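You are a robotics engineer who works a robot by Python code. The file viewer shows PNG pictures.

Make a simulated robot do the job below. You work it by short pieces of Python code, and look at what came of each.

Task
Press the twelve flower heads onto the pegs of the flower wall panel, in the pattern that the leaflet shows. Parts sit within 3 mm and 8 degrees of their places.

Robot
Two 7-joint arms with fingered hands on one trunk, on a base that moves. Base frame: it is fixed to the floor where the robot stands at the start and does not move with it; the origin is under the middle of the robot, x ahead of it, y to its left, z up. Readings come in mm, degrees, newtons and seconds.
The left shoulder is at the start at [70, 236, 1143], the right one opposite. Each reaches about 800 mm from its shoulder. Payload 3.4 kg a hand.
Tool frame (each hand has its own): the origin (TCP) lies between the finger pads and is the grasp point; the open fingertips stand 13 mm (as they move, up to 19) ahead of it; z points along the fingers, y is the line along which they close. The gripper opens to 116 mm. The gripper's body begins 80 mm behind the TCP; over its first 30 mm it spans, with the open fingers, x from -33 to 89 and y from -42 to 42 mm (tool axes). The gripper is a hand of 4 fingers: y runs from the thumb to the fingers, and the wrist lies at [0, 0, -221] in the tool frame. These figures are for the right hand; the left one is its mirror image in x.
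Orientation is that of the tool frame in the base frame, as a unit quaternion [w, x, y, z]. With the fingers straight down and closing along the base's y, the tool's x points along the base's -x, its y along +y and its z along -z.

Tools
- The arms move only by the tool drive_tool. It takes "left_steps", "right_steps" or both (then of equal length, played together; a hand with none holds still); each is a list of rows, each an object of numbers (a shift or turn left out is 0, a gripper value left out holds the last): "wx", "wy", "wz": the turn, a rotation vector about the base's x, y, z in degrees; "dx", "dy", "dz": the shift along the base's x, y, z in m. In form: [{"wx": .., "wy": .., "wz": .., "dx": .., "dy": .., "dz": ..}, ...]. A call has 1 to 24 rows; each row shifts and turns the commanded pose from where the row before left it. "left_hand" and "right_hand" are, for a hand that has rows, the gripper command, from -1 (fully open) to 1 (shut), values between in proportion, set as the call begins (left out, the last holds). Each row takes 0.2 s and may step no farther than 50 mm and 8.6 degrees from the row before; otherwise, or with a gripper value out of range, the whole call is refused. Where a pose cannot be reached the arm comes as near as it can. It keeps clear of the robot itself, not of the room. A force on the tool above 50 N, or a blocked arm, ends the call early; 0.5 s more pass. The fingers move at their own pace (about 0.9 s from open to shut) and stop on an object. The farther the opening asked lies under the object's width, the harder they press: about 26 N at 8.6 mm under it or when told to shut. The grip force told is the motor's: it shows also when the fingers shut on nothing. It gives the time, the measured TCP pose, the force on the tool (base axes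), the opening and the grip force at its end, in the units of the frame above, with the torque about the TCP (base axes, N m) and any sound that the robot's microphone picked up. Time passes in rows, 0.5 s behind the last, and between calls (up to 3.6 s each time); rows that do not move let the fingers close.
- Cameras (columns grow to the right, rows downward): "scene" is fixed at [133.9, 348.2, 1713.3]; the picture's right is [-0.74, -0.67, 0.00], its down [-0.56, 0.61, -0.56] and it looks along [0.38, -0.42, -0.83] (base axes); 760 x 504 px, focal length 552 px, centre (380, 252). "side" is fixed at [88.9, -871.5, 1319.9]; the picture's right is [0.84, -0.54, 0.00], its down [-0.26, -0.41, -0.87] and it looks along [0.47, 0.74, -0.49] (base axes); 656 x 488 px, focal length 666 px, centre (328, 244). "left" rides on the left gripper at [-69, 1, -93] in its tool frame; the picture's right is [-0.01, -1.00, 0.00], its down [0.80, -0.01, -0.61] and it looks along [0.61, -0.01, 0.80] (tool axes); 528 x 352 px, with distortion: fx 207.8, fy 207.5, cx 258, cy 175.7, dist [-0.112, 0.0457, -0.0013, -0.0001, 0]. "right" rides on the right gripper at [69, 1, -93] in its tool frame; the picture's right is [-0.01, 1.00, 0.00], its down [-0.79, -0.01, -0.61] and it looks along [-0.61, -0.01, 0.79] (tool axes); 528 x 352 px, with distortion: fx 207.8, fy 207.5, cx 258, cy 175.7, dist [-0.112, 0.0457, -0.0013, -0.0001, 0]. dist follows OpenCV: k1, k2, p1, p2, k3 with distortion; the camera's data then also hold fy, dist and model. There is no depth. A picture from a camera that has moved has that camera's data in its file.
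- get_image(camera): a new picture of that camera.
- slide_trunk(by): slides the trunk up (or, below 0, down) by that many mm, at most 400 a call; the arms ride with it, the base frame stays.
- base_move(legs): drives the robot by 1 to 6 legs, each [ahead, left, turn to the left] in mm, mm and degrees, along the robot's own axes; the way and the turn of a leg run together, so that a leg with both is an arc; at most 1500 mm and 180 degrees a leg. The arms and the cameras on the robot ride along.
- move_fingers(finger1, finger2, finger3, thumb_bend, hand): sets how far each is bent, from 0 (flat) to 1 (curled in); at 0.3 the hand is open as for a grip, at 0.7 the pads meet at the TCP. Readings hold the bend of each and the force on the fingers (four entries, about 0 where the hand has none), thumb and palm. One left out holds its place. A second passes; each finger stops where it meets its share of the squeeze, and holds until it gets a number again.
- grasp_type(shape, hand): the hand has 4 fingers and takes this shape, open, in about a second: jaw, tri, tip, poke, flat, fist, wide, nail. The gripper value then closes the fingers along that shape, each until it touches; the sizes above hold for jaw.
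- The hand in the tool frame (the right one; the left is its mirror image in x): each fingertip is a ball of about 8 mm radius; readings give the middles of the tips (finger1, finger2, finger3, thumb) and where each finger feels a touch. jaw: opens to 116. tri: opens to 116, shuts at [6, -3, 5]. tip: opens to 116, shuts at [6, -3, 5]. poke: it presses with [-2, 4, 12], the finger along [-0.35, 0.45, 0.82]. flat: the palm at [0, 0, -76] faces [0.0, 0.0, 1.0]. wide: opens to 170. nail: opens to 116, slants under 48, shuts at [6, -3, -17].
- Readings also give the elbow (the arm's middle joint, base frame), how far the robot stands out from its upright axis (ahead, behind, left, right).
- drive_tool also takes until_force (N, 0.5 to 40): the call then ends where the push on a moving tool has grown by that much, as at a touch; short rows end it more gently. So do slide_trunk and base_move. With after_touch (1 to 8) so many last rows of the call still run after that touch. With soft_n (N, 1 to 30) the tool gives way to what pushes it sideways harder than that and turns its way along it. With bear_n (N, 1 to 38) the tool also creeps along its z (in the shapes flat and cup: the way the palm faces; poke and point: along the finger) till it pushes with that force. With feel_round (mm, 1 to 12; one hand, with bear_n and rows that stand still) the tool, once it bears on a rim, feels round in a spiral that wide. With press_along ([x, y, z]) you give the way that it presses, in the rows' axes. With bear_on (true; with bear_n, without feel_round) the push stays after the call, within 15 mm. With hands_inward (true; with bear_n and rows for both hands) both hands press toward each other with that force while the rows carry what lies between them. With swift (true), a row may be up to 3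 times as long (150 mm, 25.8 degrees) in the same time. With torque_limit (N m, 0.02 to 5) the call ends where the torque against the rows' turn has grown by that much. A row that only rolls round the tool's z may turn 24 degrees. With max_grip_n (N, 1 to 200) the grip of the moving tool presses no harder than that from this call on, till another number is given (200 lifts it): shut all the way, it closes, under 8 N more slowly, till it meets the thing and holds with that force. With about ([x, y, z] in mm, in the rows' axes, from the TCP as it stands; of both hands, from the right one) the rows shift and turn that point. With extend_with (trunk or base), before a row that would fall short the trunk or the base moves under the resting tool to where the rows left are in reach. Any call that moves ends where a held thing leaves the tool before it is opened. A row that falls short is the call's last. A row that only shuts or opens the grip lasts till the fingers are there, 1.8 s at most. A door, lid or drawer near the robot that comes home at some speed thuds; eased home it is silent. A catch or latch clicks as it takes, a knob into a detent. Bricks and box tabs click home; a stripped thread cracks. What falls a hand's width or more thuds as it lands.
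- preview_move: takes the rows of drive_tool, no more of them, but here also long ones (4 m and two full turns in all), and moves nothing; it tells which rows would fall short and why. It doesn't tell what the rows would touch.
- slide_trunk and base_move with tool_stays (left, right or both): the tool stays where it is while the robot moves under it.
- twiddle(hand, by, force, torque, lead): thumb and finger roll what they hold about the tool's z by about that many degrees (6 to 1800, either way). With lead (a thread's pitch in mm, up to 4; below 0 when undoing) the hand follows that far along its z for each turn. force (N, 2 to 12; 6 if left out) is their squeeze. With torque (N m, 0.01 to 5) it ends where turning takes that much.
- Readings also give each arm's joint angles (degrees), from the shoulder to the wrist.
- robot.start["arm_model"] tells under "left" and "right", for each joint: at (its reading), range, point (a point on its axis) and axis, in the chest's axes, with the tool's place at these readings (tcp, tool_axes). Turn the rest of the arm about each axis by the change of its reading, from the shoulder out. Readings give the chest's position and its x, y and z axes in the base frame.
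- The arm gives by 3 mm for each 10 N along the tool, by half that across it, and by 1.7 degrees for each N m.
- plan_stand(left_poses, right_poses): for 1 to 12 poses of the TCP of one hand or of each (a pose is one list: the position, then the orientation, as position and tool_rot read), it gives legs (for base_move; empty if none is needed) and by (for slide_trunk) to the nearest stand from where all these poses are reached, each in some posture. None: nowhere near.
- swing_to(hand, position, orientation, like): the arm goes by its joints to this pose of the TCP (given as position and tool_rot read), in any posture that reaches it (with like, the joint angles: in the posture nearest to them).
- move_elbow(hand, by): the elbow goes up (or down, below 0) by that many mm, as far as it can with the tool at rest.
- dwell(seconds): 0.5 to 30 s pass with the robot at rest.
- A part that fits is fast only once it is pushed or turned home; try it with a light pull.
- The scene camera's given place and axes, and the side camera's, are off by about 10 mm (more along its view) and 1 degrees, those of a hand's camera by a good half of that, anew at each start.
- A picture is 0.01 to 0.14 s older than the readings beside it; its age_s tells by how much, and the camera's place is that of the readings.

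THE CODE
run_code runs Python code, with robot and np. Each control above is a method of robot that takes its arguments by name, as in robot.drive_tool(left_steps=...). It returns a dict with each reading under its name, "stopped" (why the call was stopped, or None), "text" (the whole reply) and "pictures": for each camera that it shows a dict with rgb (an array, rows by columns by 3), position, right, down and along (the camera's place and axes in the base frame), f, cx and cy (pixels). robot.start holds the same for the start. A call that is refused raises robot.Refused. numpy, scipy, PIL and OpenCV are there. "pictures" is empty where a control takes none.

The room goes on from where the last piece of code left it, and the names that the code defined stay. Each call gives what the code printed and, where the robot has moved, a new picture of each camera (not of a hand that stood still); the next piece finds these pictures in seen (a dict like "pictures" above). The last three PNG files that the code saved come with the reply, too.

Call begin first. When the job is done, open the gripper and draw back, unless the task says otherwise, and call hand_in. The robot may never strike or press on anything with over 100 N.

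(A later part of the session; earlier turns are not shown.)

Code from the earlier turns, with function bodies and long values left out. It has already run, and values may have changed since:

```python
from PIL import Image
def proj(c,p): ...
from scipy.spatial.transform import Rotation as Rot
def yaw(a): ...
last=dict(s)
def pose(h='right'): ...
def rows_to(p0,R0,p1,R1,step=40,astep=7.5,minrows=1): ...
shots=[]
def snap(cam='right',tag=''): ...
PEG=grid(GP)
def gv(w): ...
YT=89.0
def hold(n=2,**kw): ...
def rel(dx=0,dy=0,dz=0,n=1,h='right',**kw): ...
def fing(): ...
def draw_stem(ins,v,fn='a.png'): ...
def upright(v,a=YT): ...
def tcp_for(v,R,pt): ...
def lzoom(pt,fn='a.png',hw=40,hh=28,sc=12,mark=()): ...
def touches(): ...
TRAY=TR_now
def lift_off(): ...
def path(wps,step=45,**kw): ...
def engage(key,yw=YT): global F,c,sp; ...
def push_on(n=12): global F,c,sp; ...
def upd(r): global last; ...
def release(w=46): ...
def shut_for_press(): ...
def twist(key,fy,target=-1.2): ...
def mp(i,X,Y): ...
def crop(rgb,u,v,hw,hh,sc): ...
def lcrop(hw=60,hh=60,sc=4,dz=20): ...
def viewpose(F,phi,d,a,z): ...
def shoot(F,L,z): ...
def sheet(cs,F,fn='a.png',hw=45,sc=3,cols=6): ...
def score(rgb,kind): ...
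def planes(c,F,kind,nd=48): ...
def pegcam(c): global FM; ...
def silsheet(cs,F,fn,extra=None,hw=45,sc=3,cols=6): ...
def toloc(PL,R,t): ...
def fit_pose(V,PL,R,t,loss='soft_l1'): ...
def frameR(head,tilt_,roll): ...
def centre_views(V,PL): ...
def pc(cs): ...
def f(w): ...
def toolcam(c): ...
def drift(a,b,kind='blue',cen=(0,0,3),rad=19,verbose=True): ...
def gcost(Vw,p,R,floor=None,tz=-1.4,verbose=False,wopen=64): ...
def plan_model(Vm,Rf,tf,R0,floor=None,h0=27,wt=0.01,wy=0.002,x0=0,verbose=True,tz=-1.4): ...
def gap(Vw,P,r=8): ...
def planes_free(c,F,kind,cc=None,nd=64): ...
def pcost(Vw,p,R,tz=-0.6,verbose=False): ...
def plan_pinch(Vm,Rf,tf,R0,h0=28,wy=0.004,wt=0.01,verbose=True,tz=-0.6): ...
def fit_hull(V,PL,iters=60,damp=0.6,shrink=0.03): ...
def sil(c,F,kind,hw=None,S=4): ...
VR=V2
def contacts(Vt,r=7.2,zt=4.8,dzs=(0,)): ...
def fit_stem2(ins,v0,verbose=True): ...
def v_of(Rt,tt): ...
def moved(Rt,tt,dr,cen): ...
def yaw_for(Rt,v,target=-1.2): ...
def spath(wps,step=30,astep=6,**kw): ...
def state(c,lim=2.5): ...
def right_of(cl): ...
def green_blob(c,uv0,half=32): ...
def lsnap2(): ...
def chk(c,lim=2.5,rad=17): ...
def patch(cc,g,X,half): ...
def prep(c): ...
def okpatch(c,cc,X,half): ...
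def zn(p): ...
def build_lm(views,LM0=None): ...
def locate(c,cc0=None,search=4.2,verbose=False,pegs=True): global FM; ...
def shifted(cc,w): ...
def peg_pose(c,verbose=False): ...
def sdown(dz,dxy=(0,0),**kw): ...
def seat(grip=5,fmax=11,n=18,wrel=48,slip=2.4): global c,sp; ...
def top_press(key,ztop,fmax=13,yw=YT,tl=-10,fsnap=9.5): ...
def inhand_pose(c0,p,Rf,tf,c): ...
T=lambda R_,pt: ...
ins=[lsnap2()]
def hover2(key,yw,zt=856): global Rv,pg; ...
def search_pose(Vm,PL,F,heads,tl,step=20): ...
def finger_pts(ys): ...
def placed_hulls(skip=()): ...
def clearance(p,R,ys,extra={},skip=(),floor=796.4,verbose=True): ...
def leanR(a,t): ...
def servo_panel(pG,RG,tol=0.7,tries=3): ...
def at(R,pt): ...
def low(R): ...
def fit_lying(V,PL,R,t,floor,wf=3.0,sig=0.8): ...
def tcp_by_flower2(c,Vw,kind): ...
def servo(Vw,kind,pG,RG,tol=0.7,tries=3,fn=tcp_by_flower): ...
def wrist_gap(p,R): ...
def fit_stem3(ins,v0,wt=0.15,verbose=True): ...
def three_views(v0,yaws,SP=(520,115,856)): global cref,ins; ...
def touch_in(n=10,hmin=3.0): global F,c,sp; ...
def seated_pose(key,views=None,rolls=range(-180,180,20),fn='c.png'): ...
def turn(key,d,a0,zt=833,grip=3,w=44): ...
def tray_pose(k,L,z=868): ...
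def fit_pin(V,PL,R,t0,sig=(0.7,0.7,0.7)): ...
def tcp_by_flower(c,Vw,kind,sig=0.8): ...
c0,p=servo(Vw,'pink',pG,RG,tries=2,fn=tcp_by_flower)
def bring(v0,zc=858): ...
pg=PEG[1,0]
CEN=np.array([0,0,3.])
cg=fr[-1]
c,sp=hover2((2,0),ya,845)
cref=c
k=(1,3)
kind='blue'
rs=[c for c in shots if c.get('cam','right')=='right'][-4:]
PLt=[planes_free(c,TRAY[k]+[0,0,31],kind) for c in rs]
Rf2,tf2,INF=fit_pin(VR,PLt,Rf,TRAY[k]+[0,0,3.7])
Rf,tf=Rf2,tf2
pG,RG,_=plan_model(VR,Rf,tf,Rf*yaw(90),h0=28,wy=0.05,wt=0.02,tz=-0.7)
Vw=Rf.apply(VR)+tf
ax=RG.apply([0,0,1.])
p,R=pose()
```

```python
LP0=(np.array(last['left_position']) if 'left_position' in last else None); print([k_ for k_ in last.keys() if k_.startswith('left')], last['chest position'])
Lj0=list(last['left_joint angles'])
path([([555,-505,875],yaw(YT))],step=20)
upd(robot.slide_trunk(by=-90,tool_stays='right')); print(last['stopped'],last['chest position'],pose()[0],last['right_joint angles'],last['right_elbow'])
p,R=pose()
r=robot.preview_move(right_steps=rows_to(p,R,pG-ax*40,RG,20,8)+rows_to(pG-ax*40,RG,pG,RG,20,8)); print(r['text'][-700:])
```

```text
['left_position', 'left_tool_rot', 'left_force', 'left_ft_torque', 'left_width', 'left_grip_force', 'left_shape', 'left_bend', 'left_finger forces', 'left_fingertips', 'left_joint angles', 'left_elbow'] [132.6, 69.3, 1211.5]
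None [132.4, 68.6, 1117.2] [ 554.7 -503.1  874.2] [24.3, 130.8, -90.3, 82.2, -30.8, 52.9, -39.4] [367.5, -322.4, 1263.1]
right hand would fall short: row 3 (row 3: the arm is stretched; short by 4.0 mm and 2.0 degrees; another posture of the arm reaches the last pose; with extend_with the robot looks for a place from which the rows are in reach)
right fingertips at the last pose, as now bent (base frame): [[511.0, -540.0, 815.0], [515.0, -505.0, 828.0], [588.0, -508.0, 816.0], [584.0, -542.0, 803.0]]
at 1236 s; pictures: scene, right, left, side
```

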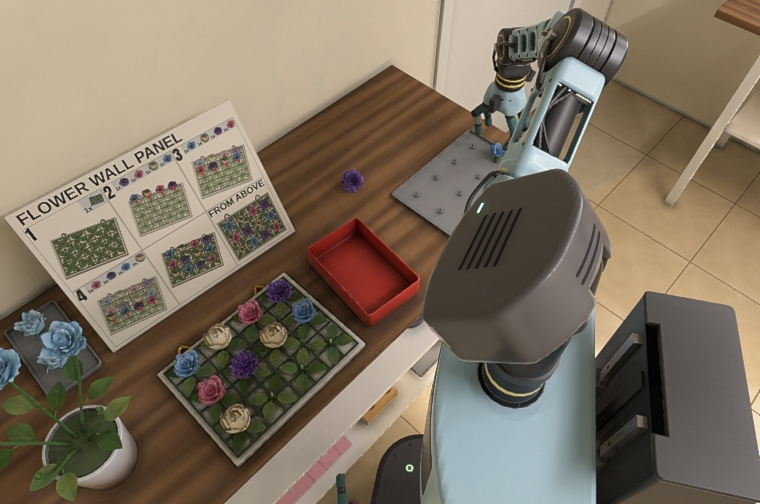

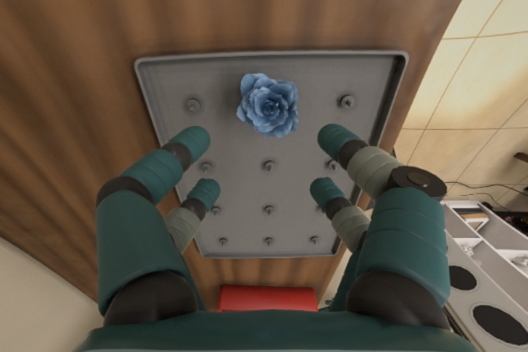

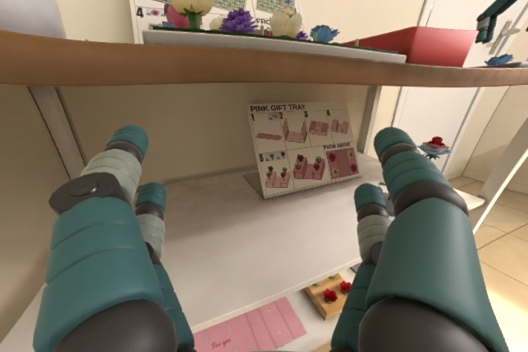

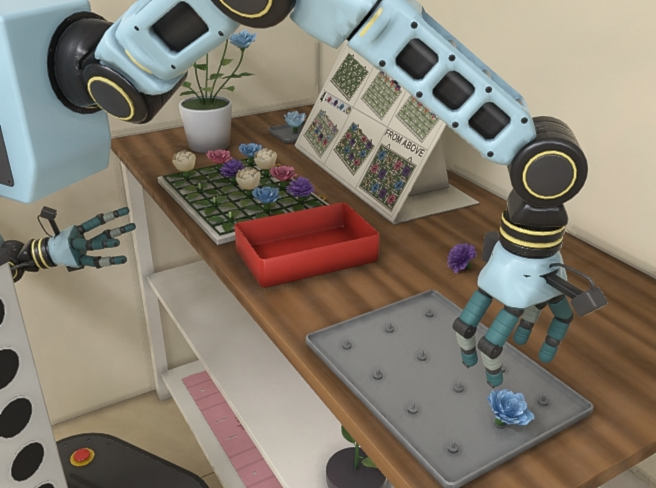

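```python
for d in (0,3,6):
    R0=Rot.from_euler('x',-d,degrees=True)*Rf*yaw(90)
    pG_,RG_,_=plan_model(VR,Rf,tf,R0,h0=28,wy=0.05,wt=0.15,tz=-0.7); ax_=RG_.apply([0,0,1.]); print(pG_,RG_.as_euler('ZYX',degrees=True))
    p,R=pose()
    r=robot.preview_move(right_steps=rows_to(p,R,pG_-ax_*35,RG_,20,8)+rows_to(pG_-ax_*35,RG_,pG_,RG_,20,8)); print(r['text'][:250]); print()
```

```text
y [ 23.1  26.2 -21.9 -27.4] 
 touch [[-4.7, -5.2, -1.5], [3.5, -5.7, -2.6], [5.1, 4.6, -2.2], [-2.6, 6.7, -0.5]] 
 z at 2 higher [ 0.5 -2.4 -2.2  1.4] 2 lower [-2.3 -2.7 -2.2 -2.2] floor gap 0 cost 7.5
 w [ 0.3  1.   1.2 -1.6 -0.3  0.8] stem in tool [-2.  -1.6 31.7] [ 0.  -0.1  1. ]
[ 550.3 -523.1  817.6] [-94.6  12.6 170.5]
every row is in reach
right fingertips at the last pose, as now bent (base frame): [[511.0, -539.0, 815.0], [514.0, -502.0, 823.0], [587.0, -506.0, 812.0], [584.0, -542.0, 804.0]]

y [ 23.   26.1 -21.9 -27.4] 
 touch [[-4.7, -5.2, -1.5], [3.5, -5.7, -2.6], [5.1, 4.6, -2.2], [-2.6, 6.6, -0.5]] 
 z at 2 higher [ 0.5 -2.4 -2.2  1.3] 2 lower [-2.3 -2.8 -2.2 -2.3] floor gap 0 cost 7.4
 w [ 0.3  1.1  1.3 -1.7 -1.7  0.7] stem in tool [-2.1 -1.6 31.6] [ 0.  -0.1  1. ]
[ 550.3 -523.1  817.5] [-94.7  12.5 170.4]
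every row is in reach
right fingertips at the last pose, as now bent (base frame): [[511.0, -539.0, 815.0], [514.0, -502.0, 823.0], [587.0, -506.0, 811.0], [584.0, -542.0, 804.0]]

y [ 21.2  26.1 -22.  -25. ] 
 touch [[-5.4, -4.2, -2.0], [2.4, -6.1, -2.9], [4.8, 4.9, -2.3], [-3.0, 6.4, -0.9]] 
 z at 2 higher [-1.6 -2.9 -2.2  0.9] 2 lower [-2.  -2.9 -2.3 -2.4] floor gap 0 cost 9.5
 w [ 1.9  0.   3.  -0.1 -2.9 -1.1] stem in tool [-4.   0.9 29.8] [-0.  0.  1.]
[ 551.  -524.3  815.4] [-91.1  12.3 174.5]
every row is in reach
right fingertips at the last pose, as now bent (base frame): [[513.0, -542.0, 811.0], [514.0, -505.0, 819.0], [587.0, -505.0, 812.0], [587.0, -541.0, 804.0]]
at 1236 s; pictures: scene, side
```

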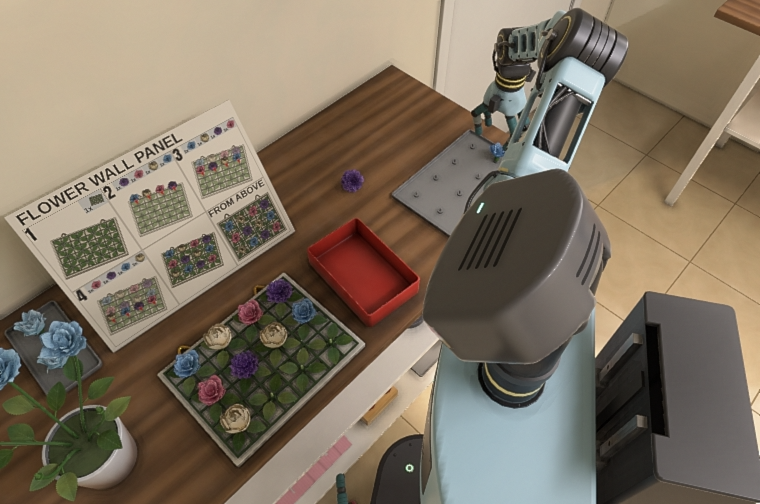

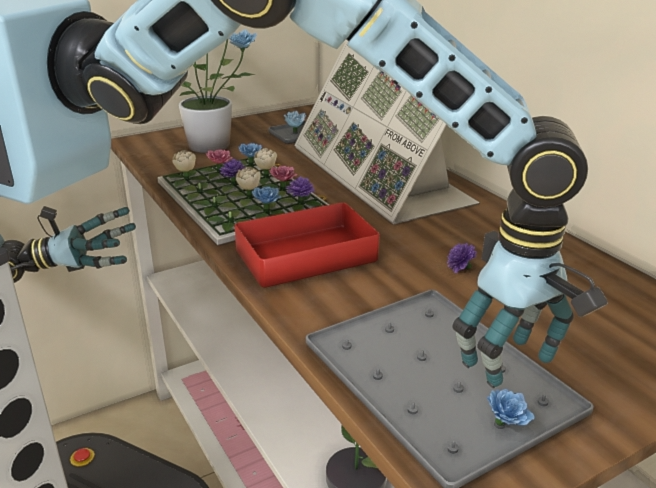

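```python
pG,RG,cost=plan_model(VR,Rf,tf,Rf*yaw(90),h0=28,wy=0.05,wt=0.04,tz=-0.7); ax=RG.apply([0,0,1.]); print(pG,RG.as_euler('ZYX',degrees=True))
p,R=pose()
hov=pG+[0,3,32]
r=robot.preview_move(right_steps=rows_to(p,R,hov,RG,20,8)+rows_to(hov,RG,pG-ax*20,RG,20,8)+rows_to(pG-ax*20,RG,pG,RG,20,8)); print(r['text'][:250])
for q in (hov,pG-ax*24+[0,0,2],pG):
    P_,r_=finger_pts([37,37,-37,-37]); Pw=RG.apply(P_)+q; print((gap(Vw,Pw,0)-r_).min())
```

```text
y [ 22.5  28.9 -24.8 -26.3] 
 touch [[-5.1, -4.9, -1.0], [2.9, -6.5, -0.8], [4.9, 5.0, -1.3], [-3.0, 6.5, -0.5]] 
 z at 2 higher [1.  0.3 0.6 1.3] 2 lower [-2.1 -2.5 -2.2 -2.1] floor gap 0 cost 1.4
 w [ 1.4  0.6 -1.2 -1.6 -4.   0.4] stem in tool [ 0.6 -1.2 34. ] [ 0.1 -0.1  1. ]
[ 551.  -525.4  819.2] [-94.7  20.1 170.3]
right hand would fall short: row 4 (row 4: the arm is stretched; short by 6.0 mm and 0.0 degrees; another posture of the arm reaches the last pose; with extend_with the robot looks for a place from which the rows are in reach)
right fingertips at the
27.126609041621304
21.686481227075728
3.562483507288656
at 1236 s; pictures: scene, side
```

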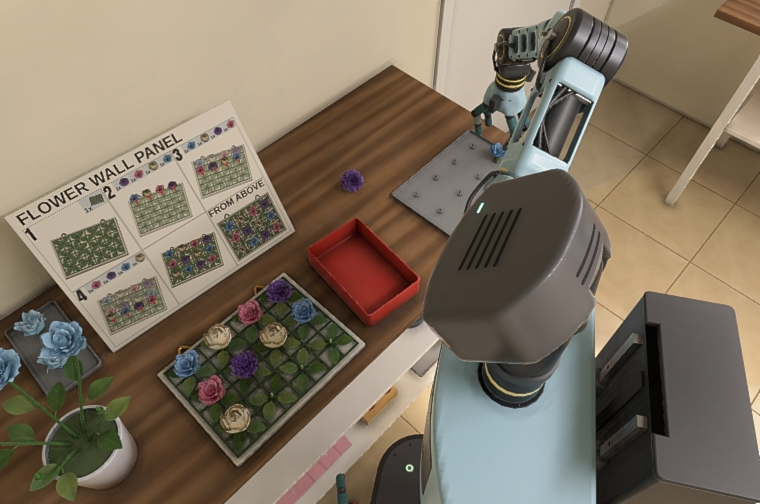

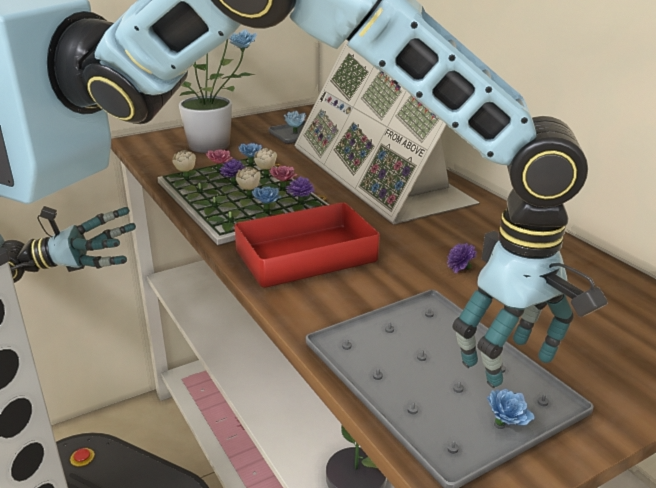

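```python
ax_f=Rf.apply([0,0,1.]); dirn=-ax_f[:2]/np.linalg.norm(ax_f[:2]); aN=np.degrees(np.arctan2(dirn[1],dirn[0])); RN=yaw(aN); print(dirn,aN,RN.apply([-1,0,0]))
Vu=Rot.from_euler('z',-1.6,degrees=True).apply(VR)+tf
P_,r_=finger_pts([8,8,-8,-8])
def gp(V_,s,z=816.5):
    q=np.r_[tf[:2]+dirn*s,z]; return (gap(V_,RN.apply(P_)+q,0)-r_).min(),q
for s in range(-72,-40,3): print(s,round(gp(Vw,s)[0],1),round(gp(Vu,s)[0],1))
q0=gp(Vw,-70)[1]; p,R=pose()
print(robot.preview_move(right_steps=rows_to(p,R,q0+[0,0,50],RN,30,8)+rows_to(q0+[0,0,50],RN,q0,RN,20,8))['text'][:250])
```

```text
[-0.4  0.9] 113.17460340288467 [-0.4  0.9  0. ]
-72 14.6 17.8
-69 12.0 15.0
-66 9.3 12.2
-63 6.6 9.5
-60 4.0 6.9
-57 1.6 4.3
-54 -0.7 1.6
-51 -3.0 -1.2
-48 -5.2 -3.7
-45 -7.4 -5.7
-42 -9.7 -7.5
every row is in reach
right fingertips at the last pose, as now bent (base frame): [[548.0, -611.0, 812.0], [533.0, -576.0, 812.0], [601.0, -547.0, 812.0], [616.0, -581.0, 812.0]]
at 1236 s; pictures: scene, side
```

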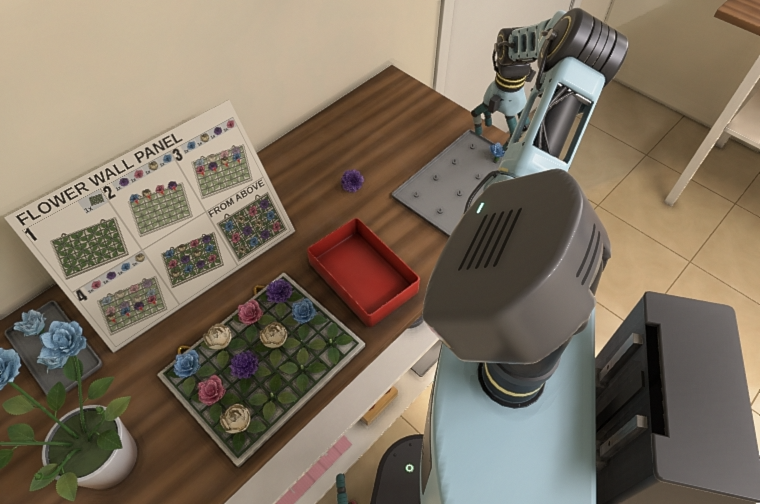

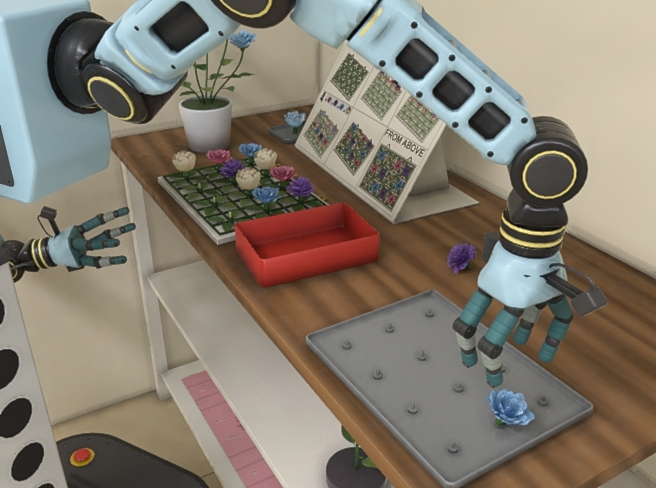

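```python
path([(q0+[0,0,55],RN)],step=25); hold(1,right_hand=1,max_grip_n=8); hold(1)
path([(q0+[0,0,20],RN)],step=20); rel(0,0,-20,n=3,until_force=2); print(last['stopped'],pose()[0]-q0)
def sidecrop(c,F,hw=40,sc=4):
    u,v_=proj(c,F); u,v_=int(u),int(v_); return Image.fromarray(c['rgb'][v_-hw:v_+hw,u-hw:u+hw]).resize((2*hw*sc,2*hw*sc),Image.BICUBIC)
ims=[sidecrop(snap('side'),tf+[0,0,20])]
s=-70
for ds in (10,3,3,2,2):
    upd(robot.drive_tool(right_steps=[dict(dx=dirn[0]*ds/2000,dy=dirn[1]*ds/2000)]*2+[{},{}])); s+=ds
    F=np.array(last['right_mean force']); print(s,(pose()[0][:2]-tf[:2])@dirn,F,last['right_finger forces'])
    ims.append(sidecrop(snap('side'),tf+[0,0,20]))
    if np.linalg.norm(F[:2])>1.0: break
W=Image.new('RGB',(320*3,640))
for i,im in enumerate(ims): W.paste(im,(320*(i%3),320*(i//3)))
W.save('a.png')
```

```text
None [ 1.  -1.5 -1.5]
-60 -61.49658504767401 [ 0.1  0.2 -0.2] [0.1, 0.1, 0.0, 0.0, 0.0, 0.1]
-57 -56.572621732936256 [ 0.5 -0.5  0.7] [0.0, 0.0, 0.0, 0.0, 0.1, 0.0]
-54 -54.74786377151417 [ 0.7 -1.1  0.9] [0.0, 0.1, 0.0, 0.0, 0.1, 0.1]
at 1245 s; pictures: scene, right, side, a.png
```

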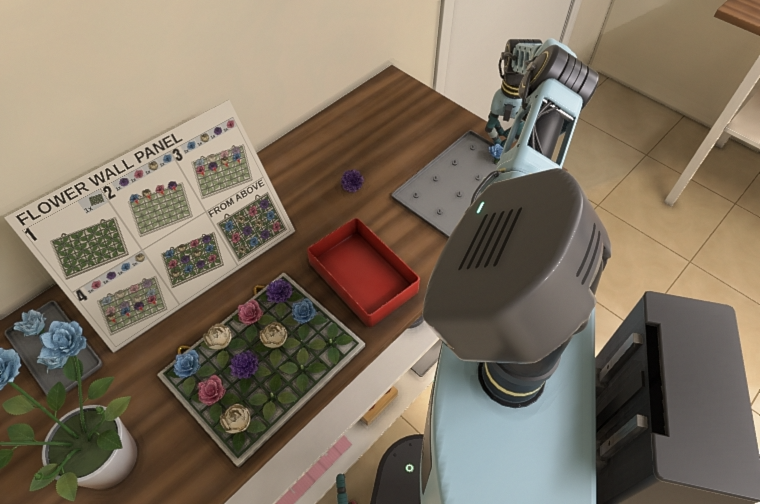

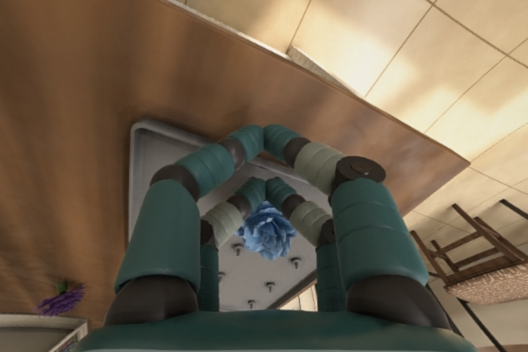

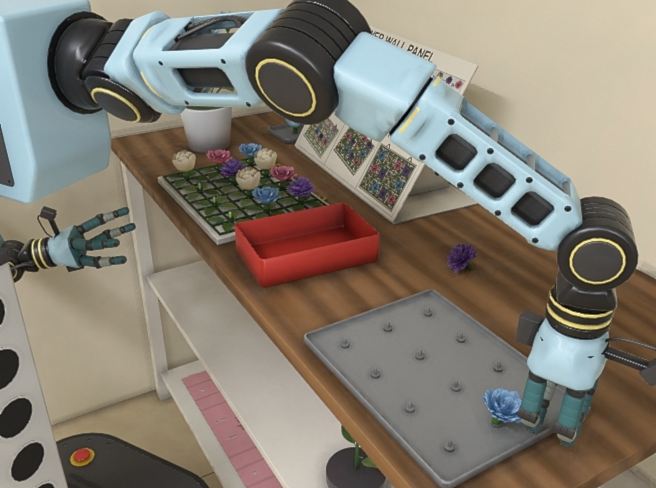

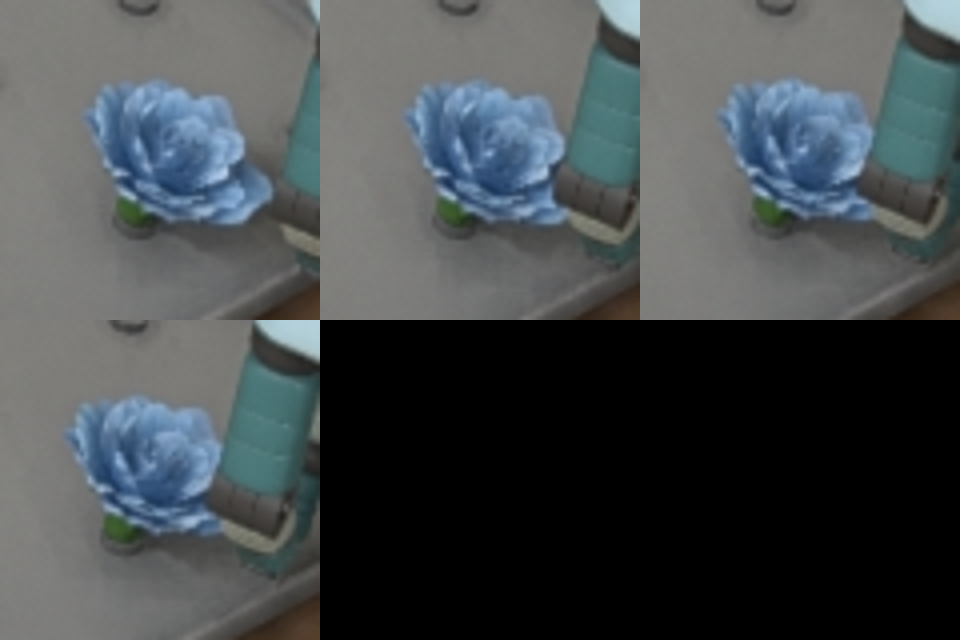

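```python
ims=[]
for dz in (2.5,2.5,2):
    upd(robot.drive_tool(right_steps=[dict(dz=dz/2000,dx=dirn[0]*0.0002,dy=dirn[1]*0.0002)]*2+[{},{}])); print(last['right_mean force']); ims.append(sidecrop(snap('side'),tf+[0,0,20]))
rel(-dirn[0]*12,-dirn[1]*12,3,n=2); ims.append(sidecrop(snap('side'),tf+[0,0,20]))
rel(0,0,45,n=3); ims.append(sidecrop(snap('side'),tf+[0,0,20]))
W=Image.new('RGB',(320*3,640))
for i,im in enumerate(ims): W.paste(im,(320*(i%3),320*(i//3)))
W.save('a.png')
```

```text
[0.24, 0.59, -0.35]
[-0.26, -0.63, 0.32]
[-0.04, 0.37, -0.04]
at 1250 s; pictures: scene, right, side, a.png
```

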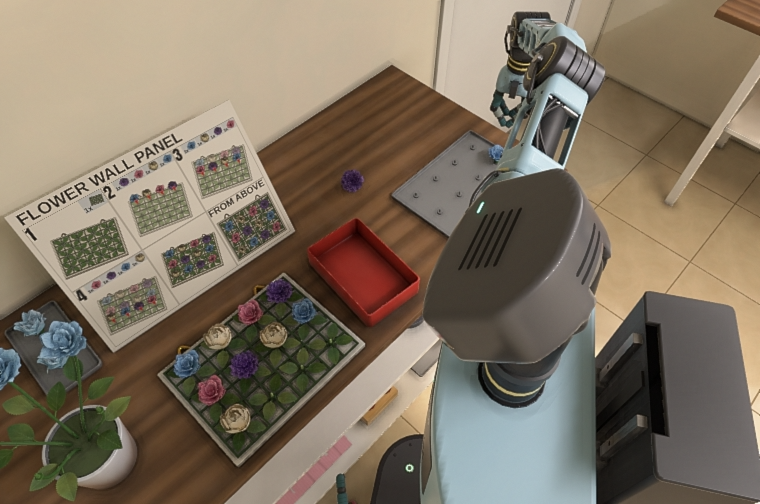

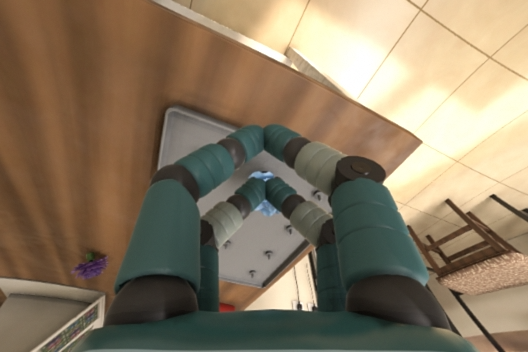

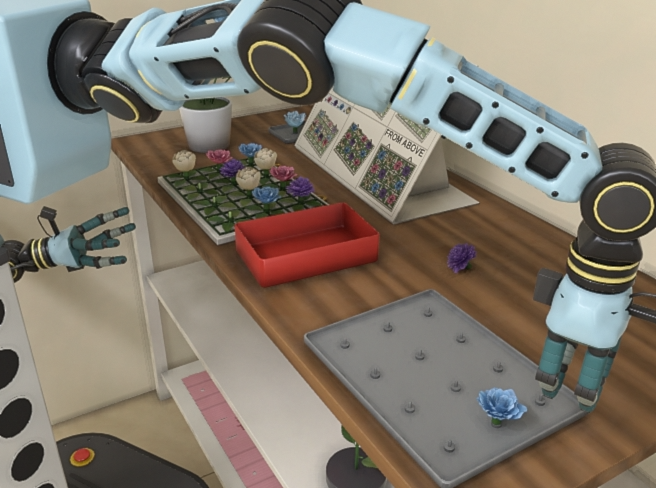

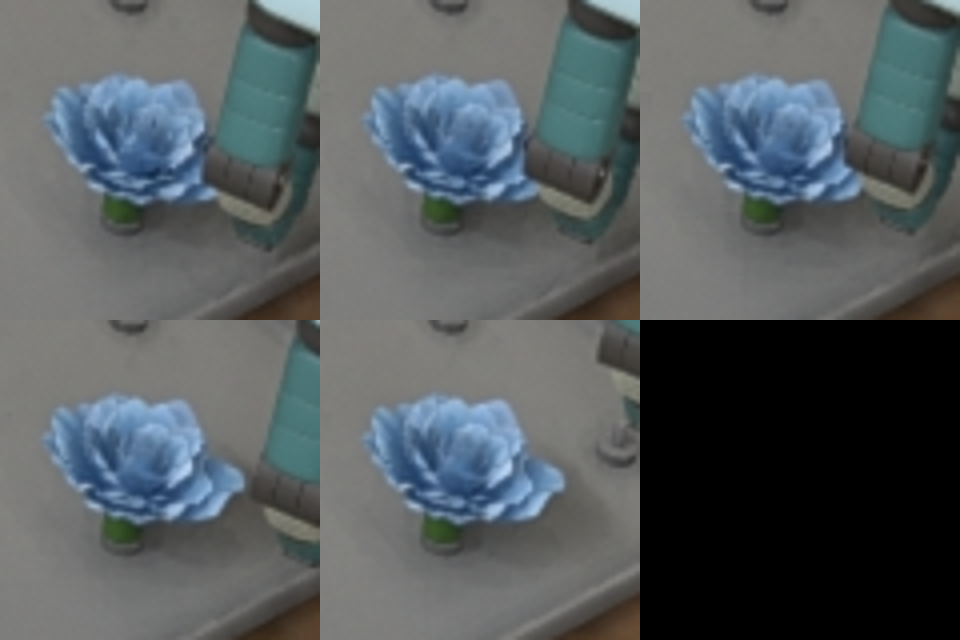

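```python
path([([555,-490,872],yaw(YT))],step=25,right_hand=-1)
upd(robot.slide_trunk(by=1207-last['chest position'][2],tool_stays='right')); print(last['stopped'],last['chest position'],last['left_position'],last['right_joint angles'])
Rf,tf=tray_pose(k,[(140,120,130),(100,140,95),(89,60,89),(60,50,60)])
rs=[c for c in shots if c.get('cam','right')=='right'][-4:]
PLt=[planes_free(c,TRAY[k]+[0,0,31],kind) for c in rs]
print(Rf.as_euler('xyz',degrees=True), tf)
Rf,tf,INF=fit_pin(VR,PLt,Rf,TRAY[k]+[-1.5,3.5,3.7],sig=(2,2,0.7)); print(tf)
```

```text
None [133.9, 68.8, 1205.8] [353.1, 290.3, 799.4] [25.3, 119.8, -95.9, 81.9, -31.7, 41.0, -37.3]
[(0.49, [4.0, 0.0, 1.0], [-2.1, 4.7, 3.7]), (0.49, [4.0, 0.0, 1.0], [-2.1, 4.7, 3.7]), (0.49, [4.0, 0.0, 1.0], [-2.1, 4.7, 3.7])]
[4.1 0.5 0.6] [ 545.3 -510.3  787.5]
rms 0.27 infl 0.38 [ 1.4  0.  -0.4] [-0.5  0.  -0.2]
[ 545.4 -511.4  787.3]
at 1260 s; pictures: scene, right, left, side, a.png
```

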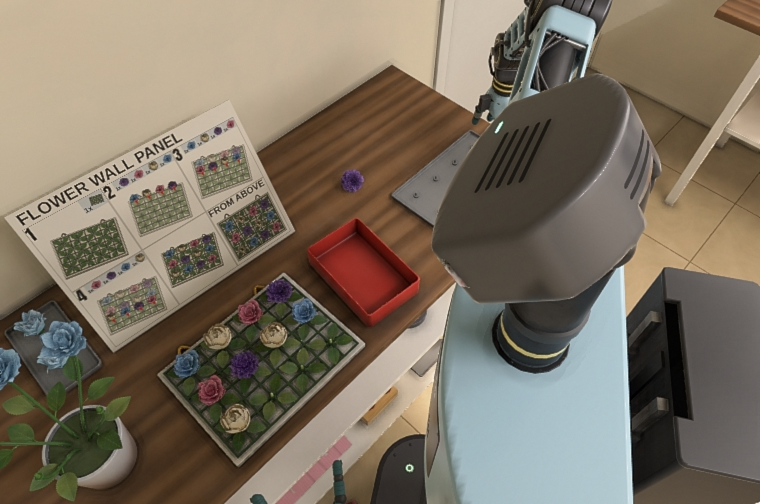

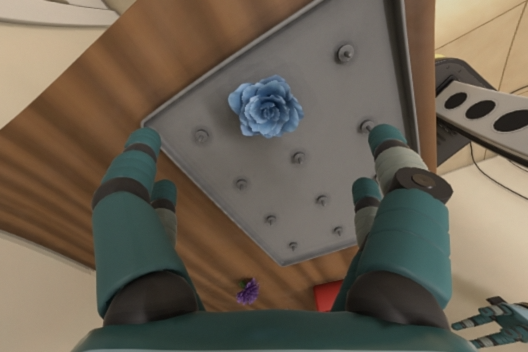

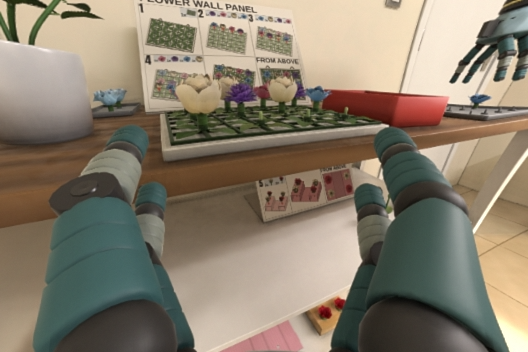

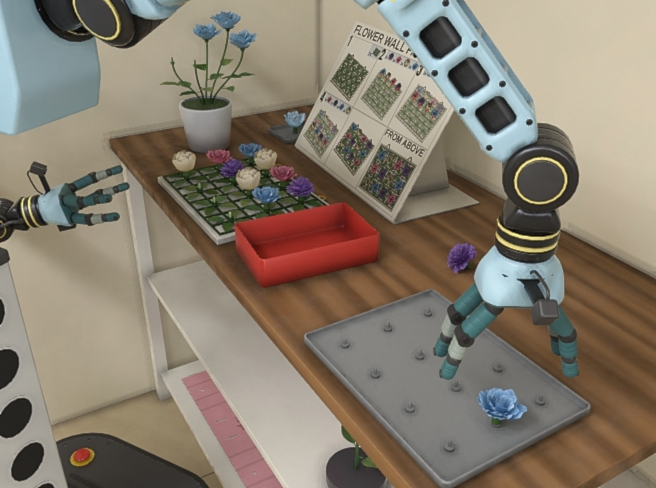

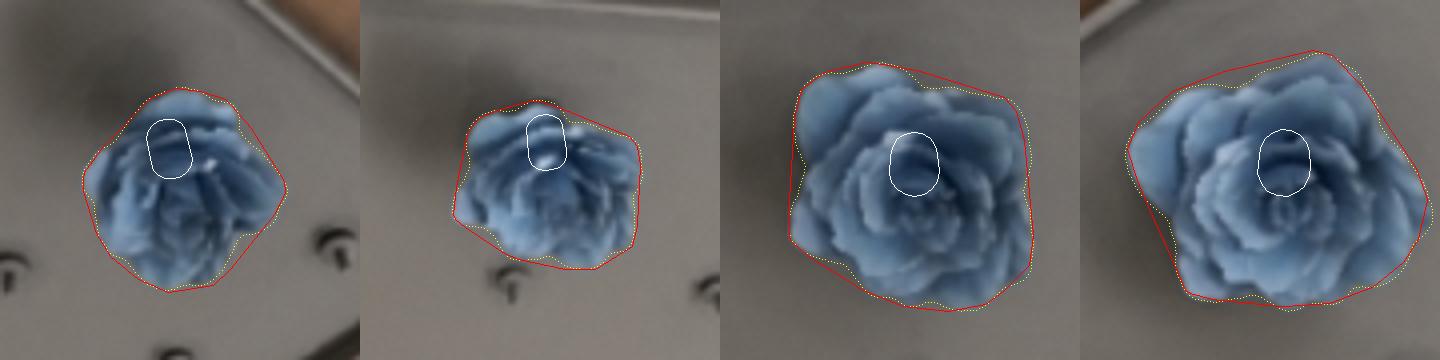

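```python
pG,RG,_=plan_model(VR,Rf,tf,Rf*yaw(90),h0=28,wy=0.05,wt=0.02,tz=-0.7); Vw=Rf.apply(VR)+tf; ax=RG.apply([0,0,1.])
print(pG,RG.as_euler('ZYX',degrees=True))
path([(pG-ax*45+[0,0,5],RG),(pG-ax*28,RG)],step=20,right_hand=gv(58),max_grip_n=1.5)
c0,p=servo(Vw,kind,pG,RG,tries=3,fn=tcp_by_flower); pcur=p.copy()
hold(1,right_hand=1,max_grip_n=1.5); hold(2); fing(); touches(); cg=snap(); CEN=np.array([0,0,3.])
print(drift(c0,cg,cen=CEN))
```

```text
y [ 22.3  28.5 -25.3 -27. ] 
 touch [[-5.1, -4.9, -1.1], [3.3, -6.3, -0.8], [4.9, 5.1, -1.2], [-3.0, 6.5, -0.5]] 
 z at 2 higher [0.9 0.3 0.6 1.3] 2 lower [-2.1 -2.4 -2.2 -2.1] floor gap 0 cost 1.2
 w [ 1.2  1.  -1.2 -1.5 -4.1  0.9] stem in tool [ 0.8 -1.5 34. ] [ 0.1 -0.1  1. ]
[ 545.6 -516.3  821. ] [-92.3   9.5 176.8]
  err [ -0.3   4.4 -28. ] corr [0.9 0.6 0.3 0.1] fit 0.19 rot [ 0.2  0.1 -0.1]
  err [-0.4  1.1 -0.5] corr [0.3 0.3 0.3 0.2] fit 0.17 rot [ 0.1  0.2 -0.2]
  err [-0.1 -1.4  1.4] corr [ 0.7  0.3  0.4 -0.1] fit 0.2 rot [ 0.1  0.2 -0.2]
  err [ 0.6 -0.1 -0.3] corr [0.3 0.2 0.2 0.1] fit 0.2 rot [ 0.1  0.2 -0.2]
w 35.5 g 1.3 ff [0.9, 1.8, 1.7, 0.0, 1.2, 0.0] tips [[18.9, 20.9, 4.4], [-18.9, 26.3, 5.1], [-18.8, -24.9, 4.8], [19.4, -26.2, 3.8]] F [0.2, 0.2, -0.1] T [-0.01, -0.01, -0.01]
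     touch-tip [[-6.6, -4.1, 0.5], [0.7, -4.8, 2.1], [4.0, 3.9, 0.3], [-3.7, 5.6, -1.5]]
  drift mm [-0.6 -0.2  0.3] deg [0.1 1.1 3.7] res 0.15
[-0.6 -0.2  0.3  0.1  1.1  3.7]
at 1267 s; pictures: scene, right, side
```

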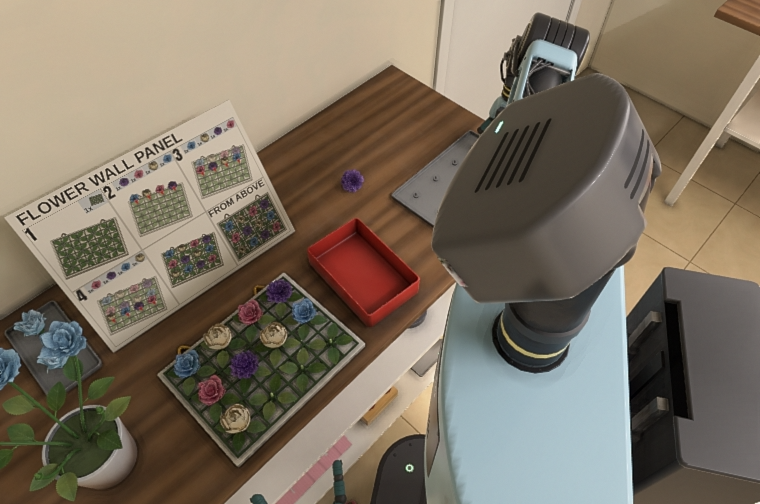

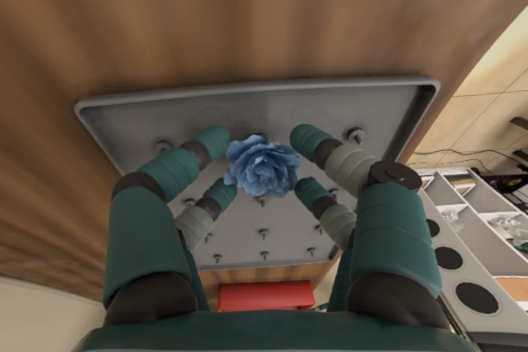

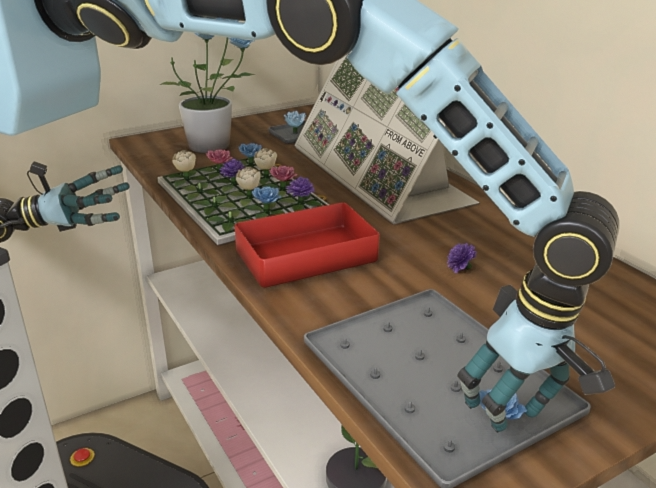

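```python
for i in range(3): hold(1); touches()
drift(cg,snap(),cen=CEN)
```

```text
touch-tip [[-6.1, -4.1, 0.7], [0.7, -5.0, 2.2], [4.7, 3.7, 0.7], [-4.6, 5.8, -0.6]]
     touch-tip [[-5.6, -4.0, -0.1], [0.7, -5.6, 2.0], [4.8, 3.7, 1.1], [-4.4, 6.4, -1.4]]
     touch-tip [[-6.1, -3.5, 1.2], [0.3, -5.2, 1.8], [4.2, 3.7, -0.2], [-4.4, 6.4, -0.6]]
  drift mm [-0.  0.  0.] deg [ 0. -0.  0.] res 0.02
at 1268 s; pictures: scene, side
```

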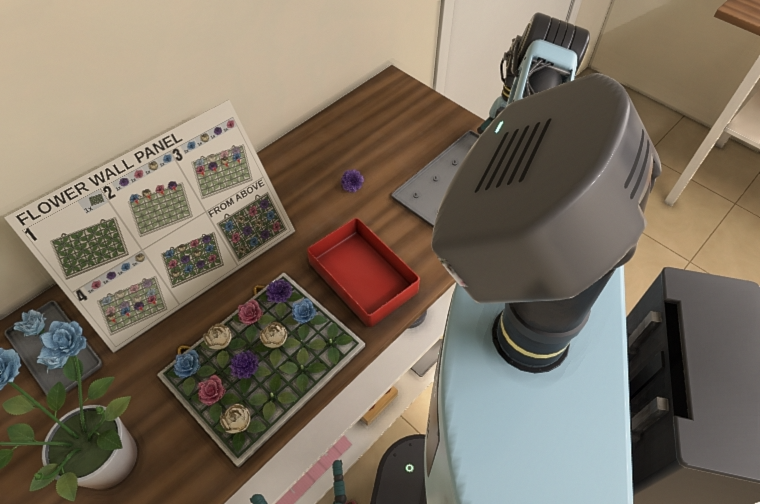

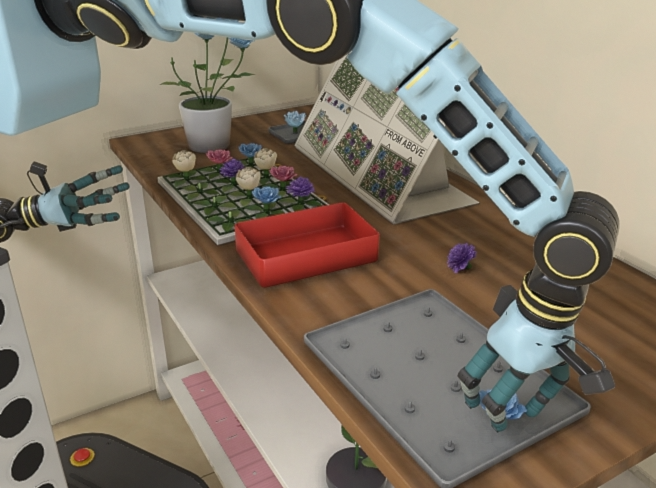

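```python
p_before=pose()[0]
hold(3,right_hand=gv(52),max_grip_n=1.5); rel(*(ax*1.5)); hold(1); print(pose()[0]-p_before)
hold(1,right_hand=1,max_grip_n=1.5); hold(2); fing(); touches(); hold(1); touches(); cg=snap()
print(drift(c0,cg,cen=CEN))
```

```text
[-1.4 -0.5 -0.4]
w 34.1 g 1.4 ff [0.7, 1.6, 1.7, 0.0, 1.0, 0.0] tips [[18.5, 20.8, 4.5], [-19.3, 26.8, 4.1], [-19.7, -23.9, 5.4], [19.0, -26.6, 4.6]] F [1.2, -0.1, -0.4] T [0.02, -0.03, 0.0]
     touch-tip [[-6.2, -2.9, -1.8], [2.4, -6.9, -0.4], [5.1, 3.8, 0.3], [-4.4, 6.9, -1.7]]
     touch-tip [[-6.8, -3.5, -2.0], [1.8, -6.5, 0.1], [5.4, 3.8, 0.6], [-4.5, 7.1, -1.6]]
  drift mm [ 0.2 -0.4 -2. ] deg [-2.5 -0.3  8. ] res 0.31
[ 0.2 -0.4 -2.  -2.5 -0.3  8. ]
at 1272 s; pictures: scene, side
```

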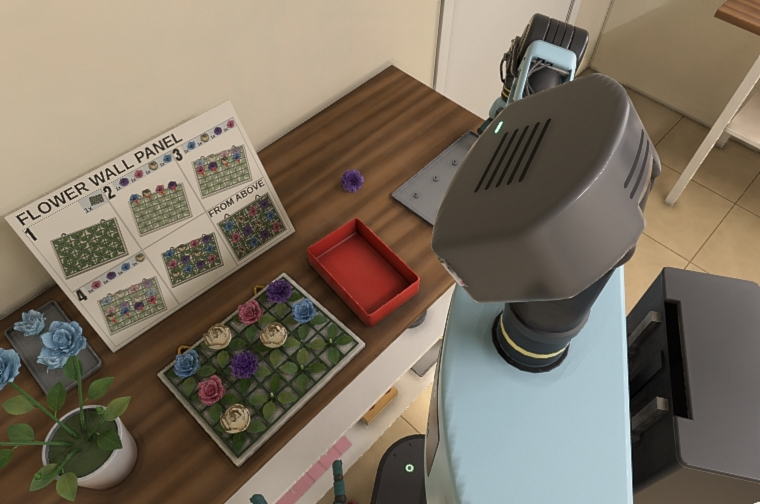

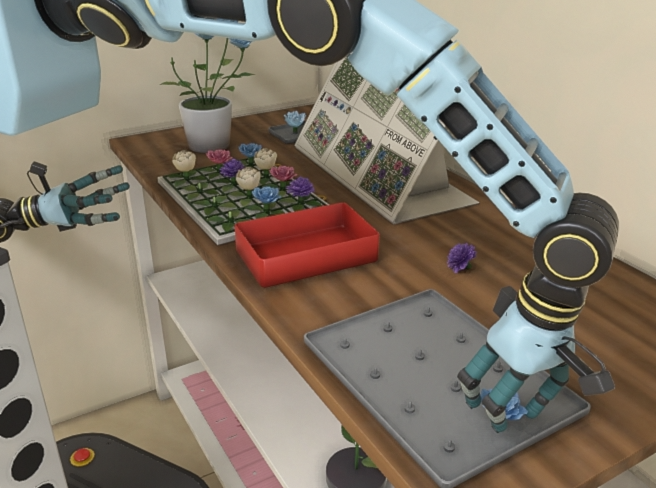

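```python
hold(3); F=np.array(last['right_mean force']); print(F)
if np.linalg.norm(F[:2])>0.6: rel(F[0]*0.6,F[1]*0.6,0.5)
lift_off(); c=snap(); chk(c); Rt,tt=inhand_pose(c0,pcur,Rf,tf,c); v0=v_of(Rt,tt); ya=yaw_for(Rt,v0,-1.7); print(v0,ya)
bring(v0); three_views(v0,(172,38,ya)); v=fit_stem3(ins,v0); draw_stem(ins,v,'a.png')
```

```text
[0.7 0.2 0. ]
  drift mm [ 0.   0.2 -0.1] deg [-0.3  0.1  0.2] res 0.06
   ff [0.8 1.5 1.5 0.9]     touch-tip [[-6.6, -2.9, -2.8], [2.8, -7.3, -1.7], [6.1, 4.8, 0.5], [-4.2, 6.5, -2.1]]
[ 1.  -0.4 30.9  8.3  1.2] 94.24505216149765
  drift mm [ 0.   0.3 -0.1] deg [-0.4  0.1  0.3] res 0.07
   ff [0.6 1.5 1.4 1. ]     touch-tip [[-6.6, -2.7, -2.7], [2.0, -7.3, -0.7], [5.2, 5.5, 0.2], [-3.9, 7.2, -1.2]]
   lm 10 pegs 1 w [2.52, 0.18, -0.5, -0.07, -0.09, -0.53] med 0.17
  drift mm [ 0.5  0.1 -0.3] deg [-1.3  2.8  1.5] res 0.17
   ff [0.3 1.6 1.1 1. ]     touch-tip [[-5.9, -1.0, -3.7], [2.6, -5.5, -1.2], [5.3, 4.9, 1.1], [-4.5, 6.7, -1.3]]
   lm 11 pegs 2 w [1.85, 1.27, -0.12, 0.04, 0.06, -0.54] med 0.14
  drift mm [ 0.3  0.2 -0. ] deg [-2.9  2.2  1.9] res 0.3
   ff [0.2 1.3 0.9 0.9]     touch-tip [None, [2.2, -6.0, -1.4], [4.8, 5.0, 0.1], [-3.0, 6.8, -1.9]]
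   lm 8 pegs 1 w [2.01, 1.22, -0.19, 0.02, -0.0, -0.68] med 0.19
  drift mm [ 0.5  0.4 -0.5] deg [-2.   2.7  2.4] res 0.19
   ff [0.4 1.1 1.  0.6]     touch-tip [[-7.8, -1.9, -3.7], [3.0, -6.2, -2.2], [5.3, 4.8, 0.3], [-3.4, 7.2, -1.0]]
stem [2.39, 0.53, 30.09, 13.1, 2.07] model [1.0, -0.4, 30.9, 8.3, 1.2] r 4.83 n [41, 42, 41] off [-0.0, 0.1, 0.4, 0.1, -0.0, -0.5, -0.1, -0.1, 0.0, -0.2, -0.3]
at 1291 s; pictures: scene, right, side, a.png
```

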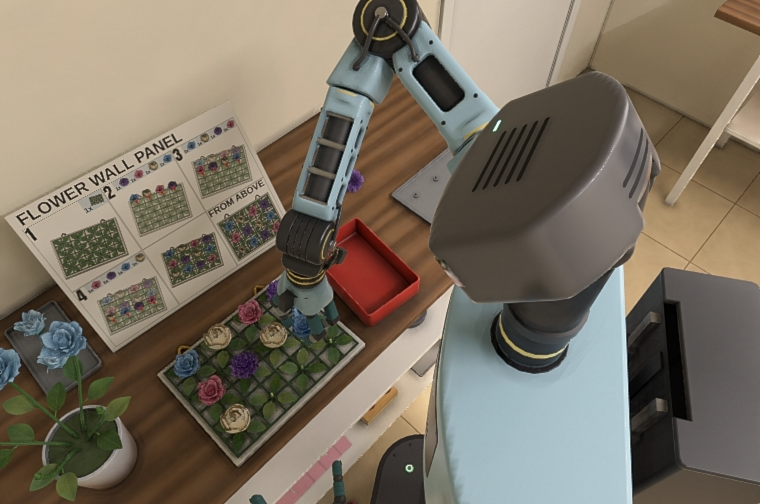

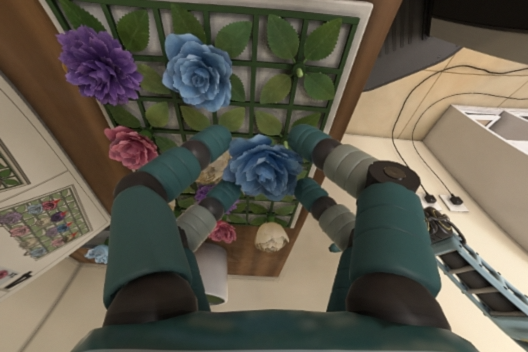

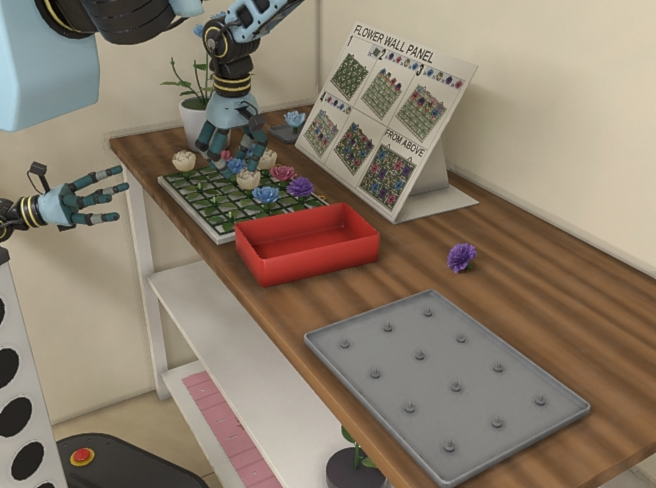

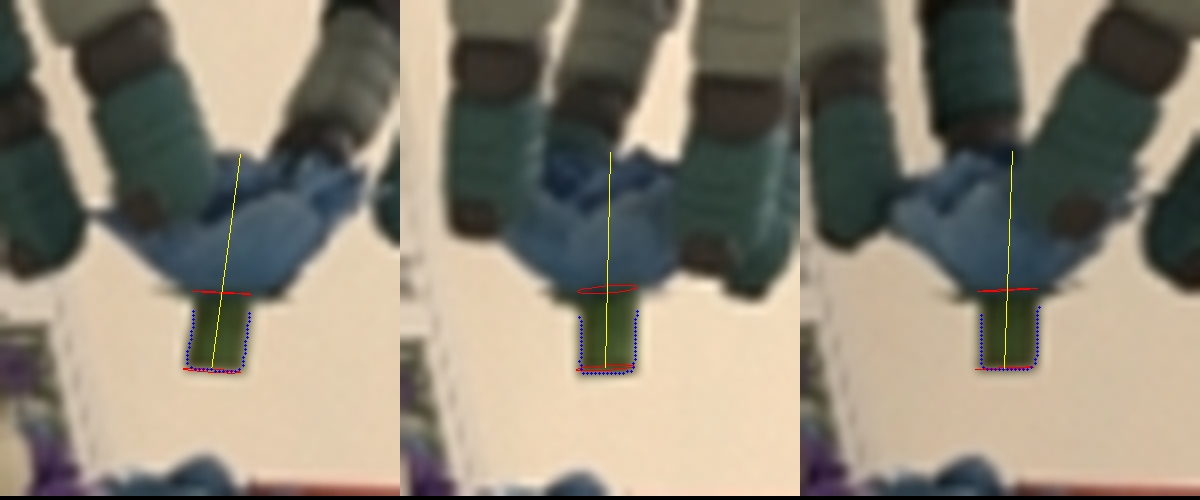

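```python
key=(2,1)
Rt,tt=inhand_pose(c0,pcur,Rf,tf,cref); ya=yaw_for(Rt,v,-1.7); print(ya,v_of(Rt,tt))
Rv=upright(v,ya); q=tcp_for(v,Rv,PEG[key]+[0,0,-2]); tips=np.array(last['right_fingertips'])
clearance(q,Rv,tips[:,1],skip=[key]); clearance(q,Rv,[33,33,-33,-33],skip=[key]); print(wrist_gap(q,Rv),wrist_gap(q+[0,0,60],Rv))
spath([(tcp_for(v,Rv,[508,170,862]),Rv)]); chk(snap())
c,sp=hover2(key,ya,858); lzoom(pg+[0,0,8],'a.png',hw=20,hh=20,sc=18,mark=[pg,sp]); print(last['right_finger forces'])
```

```text
96.20912309941326 [ 2.3  0.  30.7 10.4  2.2]
  clear {'floor': 19.8}
  clear {'floor': 19.6}
286.0 298.0
  drift mm [ 0.6  0.4 -0.6] deg [-1.9  2.5  2.5] res 0.18
   ff [0.2 1.2 1.  0.6]     touch-tip [[-8.2, -1.6, -4.1], [2.6, -5.8, -2.0], [5.3, 4.6, 0.7], [-2.6, 6.9, -1.4]]
, 3.7], [19.0, -26.6, 4.6]]
right_touch: [[12.4, 17.9, -0.1], [-15.7, 20.3, 3.3], [-13.9, -18.3, 4.9], [15.1, -19.4, 3.4]]
right_joint angles: [-67.1, 146.0, 46.2, 125.2, -99.6, 43.1, 113.6]
right_elbow: [575.0, -103.3, 1282.8]
right hand out of reach, approached as far as the arm can: row 1 (row 1: joint 1, 2 at its end (1 is at the shoulder); short by 4.0 mm and 0.0 degrees)
right joints allow a turn about the tool's z of: [50.0, -280.0]
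trunk travel left (down, up): [-715.0, 225.0]
robot x, y, heading: [125.7, 73.4, 30.2]
stands out: [441.0, 263.0, 483.0, 445.0]
chest position: [133.4, 71.9, 1207.4]
chest axes: [[0.8646, 0.5024, -0.0017], [-0.5024, 0.8646, -0.0003], [0.0013, 0.0011, 1.0]]
Traceback (most recent call last):
  File "code195", line 6, in <module>
    c,sp=hover2(key,ya,858); lzoom(pg+[0,0,8],'a.png',hw=20,hh=20,sc=18,mark=[pg,sp]); print(last['right_finger forces'])
         ~~~~~~^^^^^^^^^^^^
  File "code144", line 6, in hover2
    spath([(tcp_for(v,Rv,[pg[0]-2.3,pg[1]-1,zt]),Rv),(tcp_for(v,Rv,[pg[0]-2.3,pg[1]-1,830]),Rv)])
    ~~~~~^^^^^^^^^^^^^^^^^^^^^^^^^^^^^^^^^^^^^^^^^^^^^^^^^^^^^^^^^^^^^^^^^^^^^^^^^^^^^^^^^^^^^^^^
  File "code121", line 42, in spath
    if np.linalg.norm(pose()[0]-p)>8: print(last['text'][-700:]); raise RuntimeError('short')
                                                                  ^^^^^^^^^^^^^^^^^^^^^^^^^^^
RuntimeError: short
at 1293 s; pictures: scene, right, side
```

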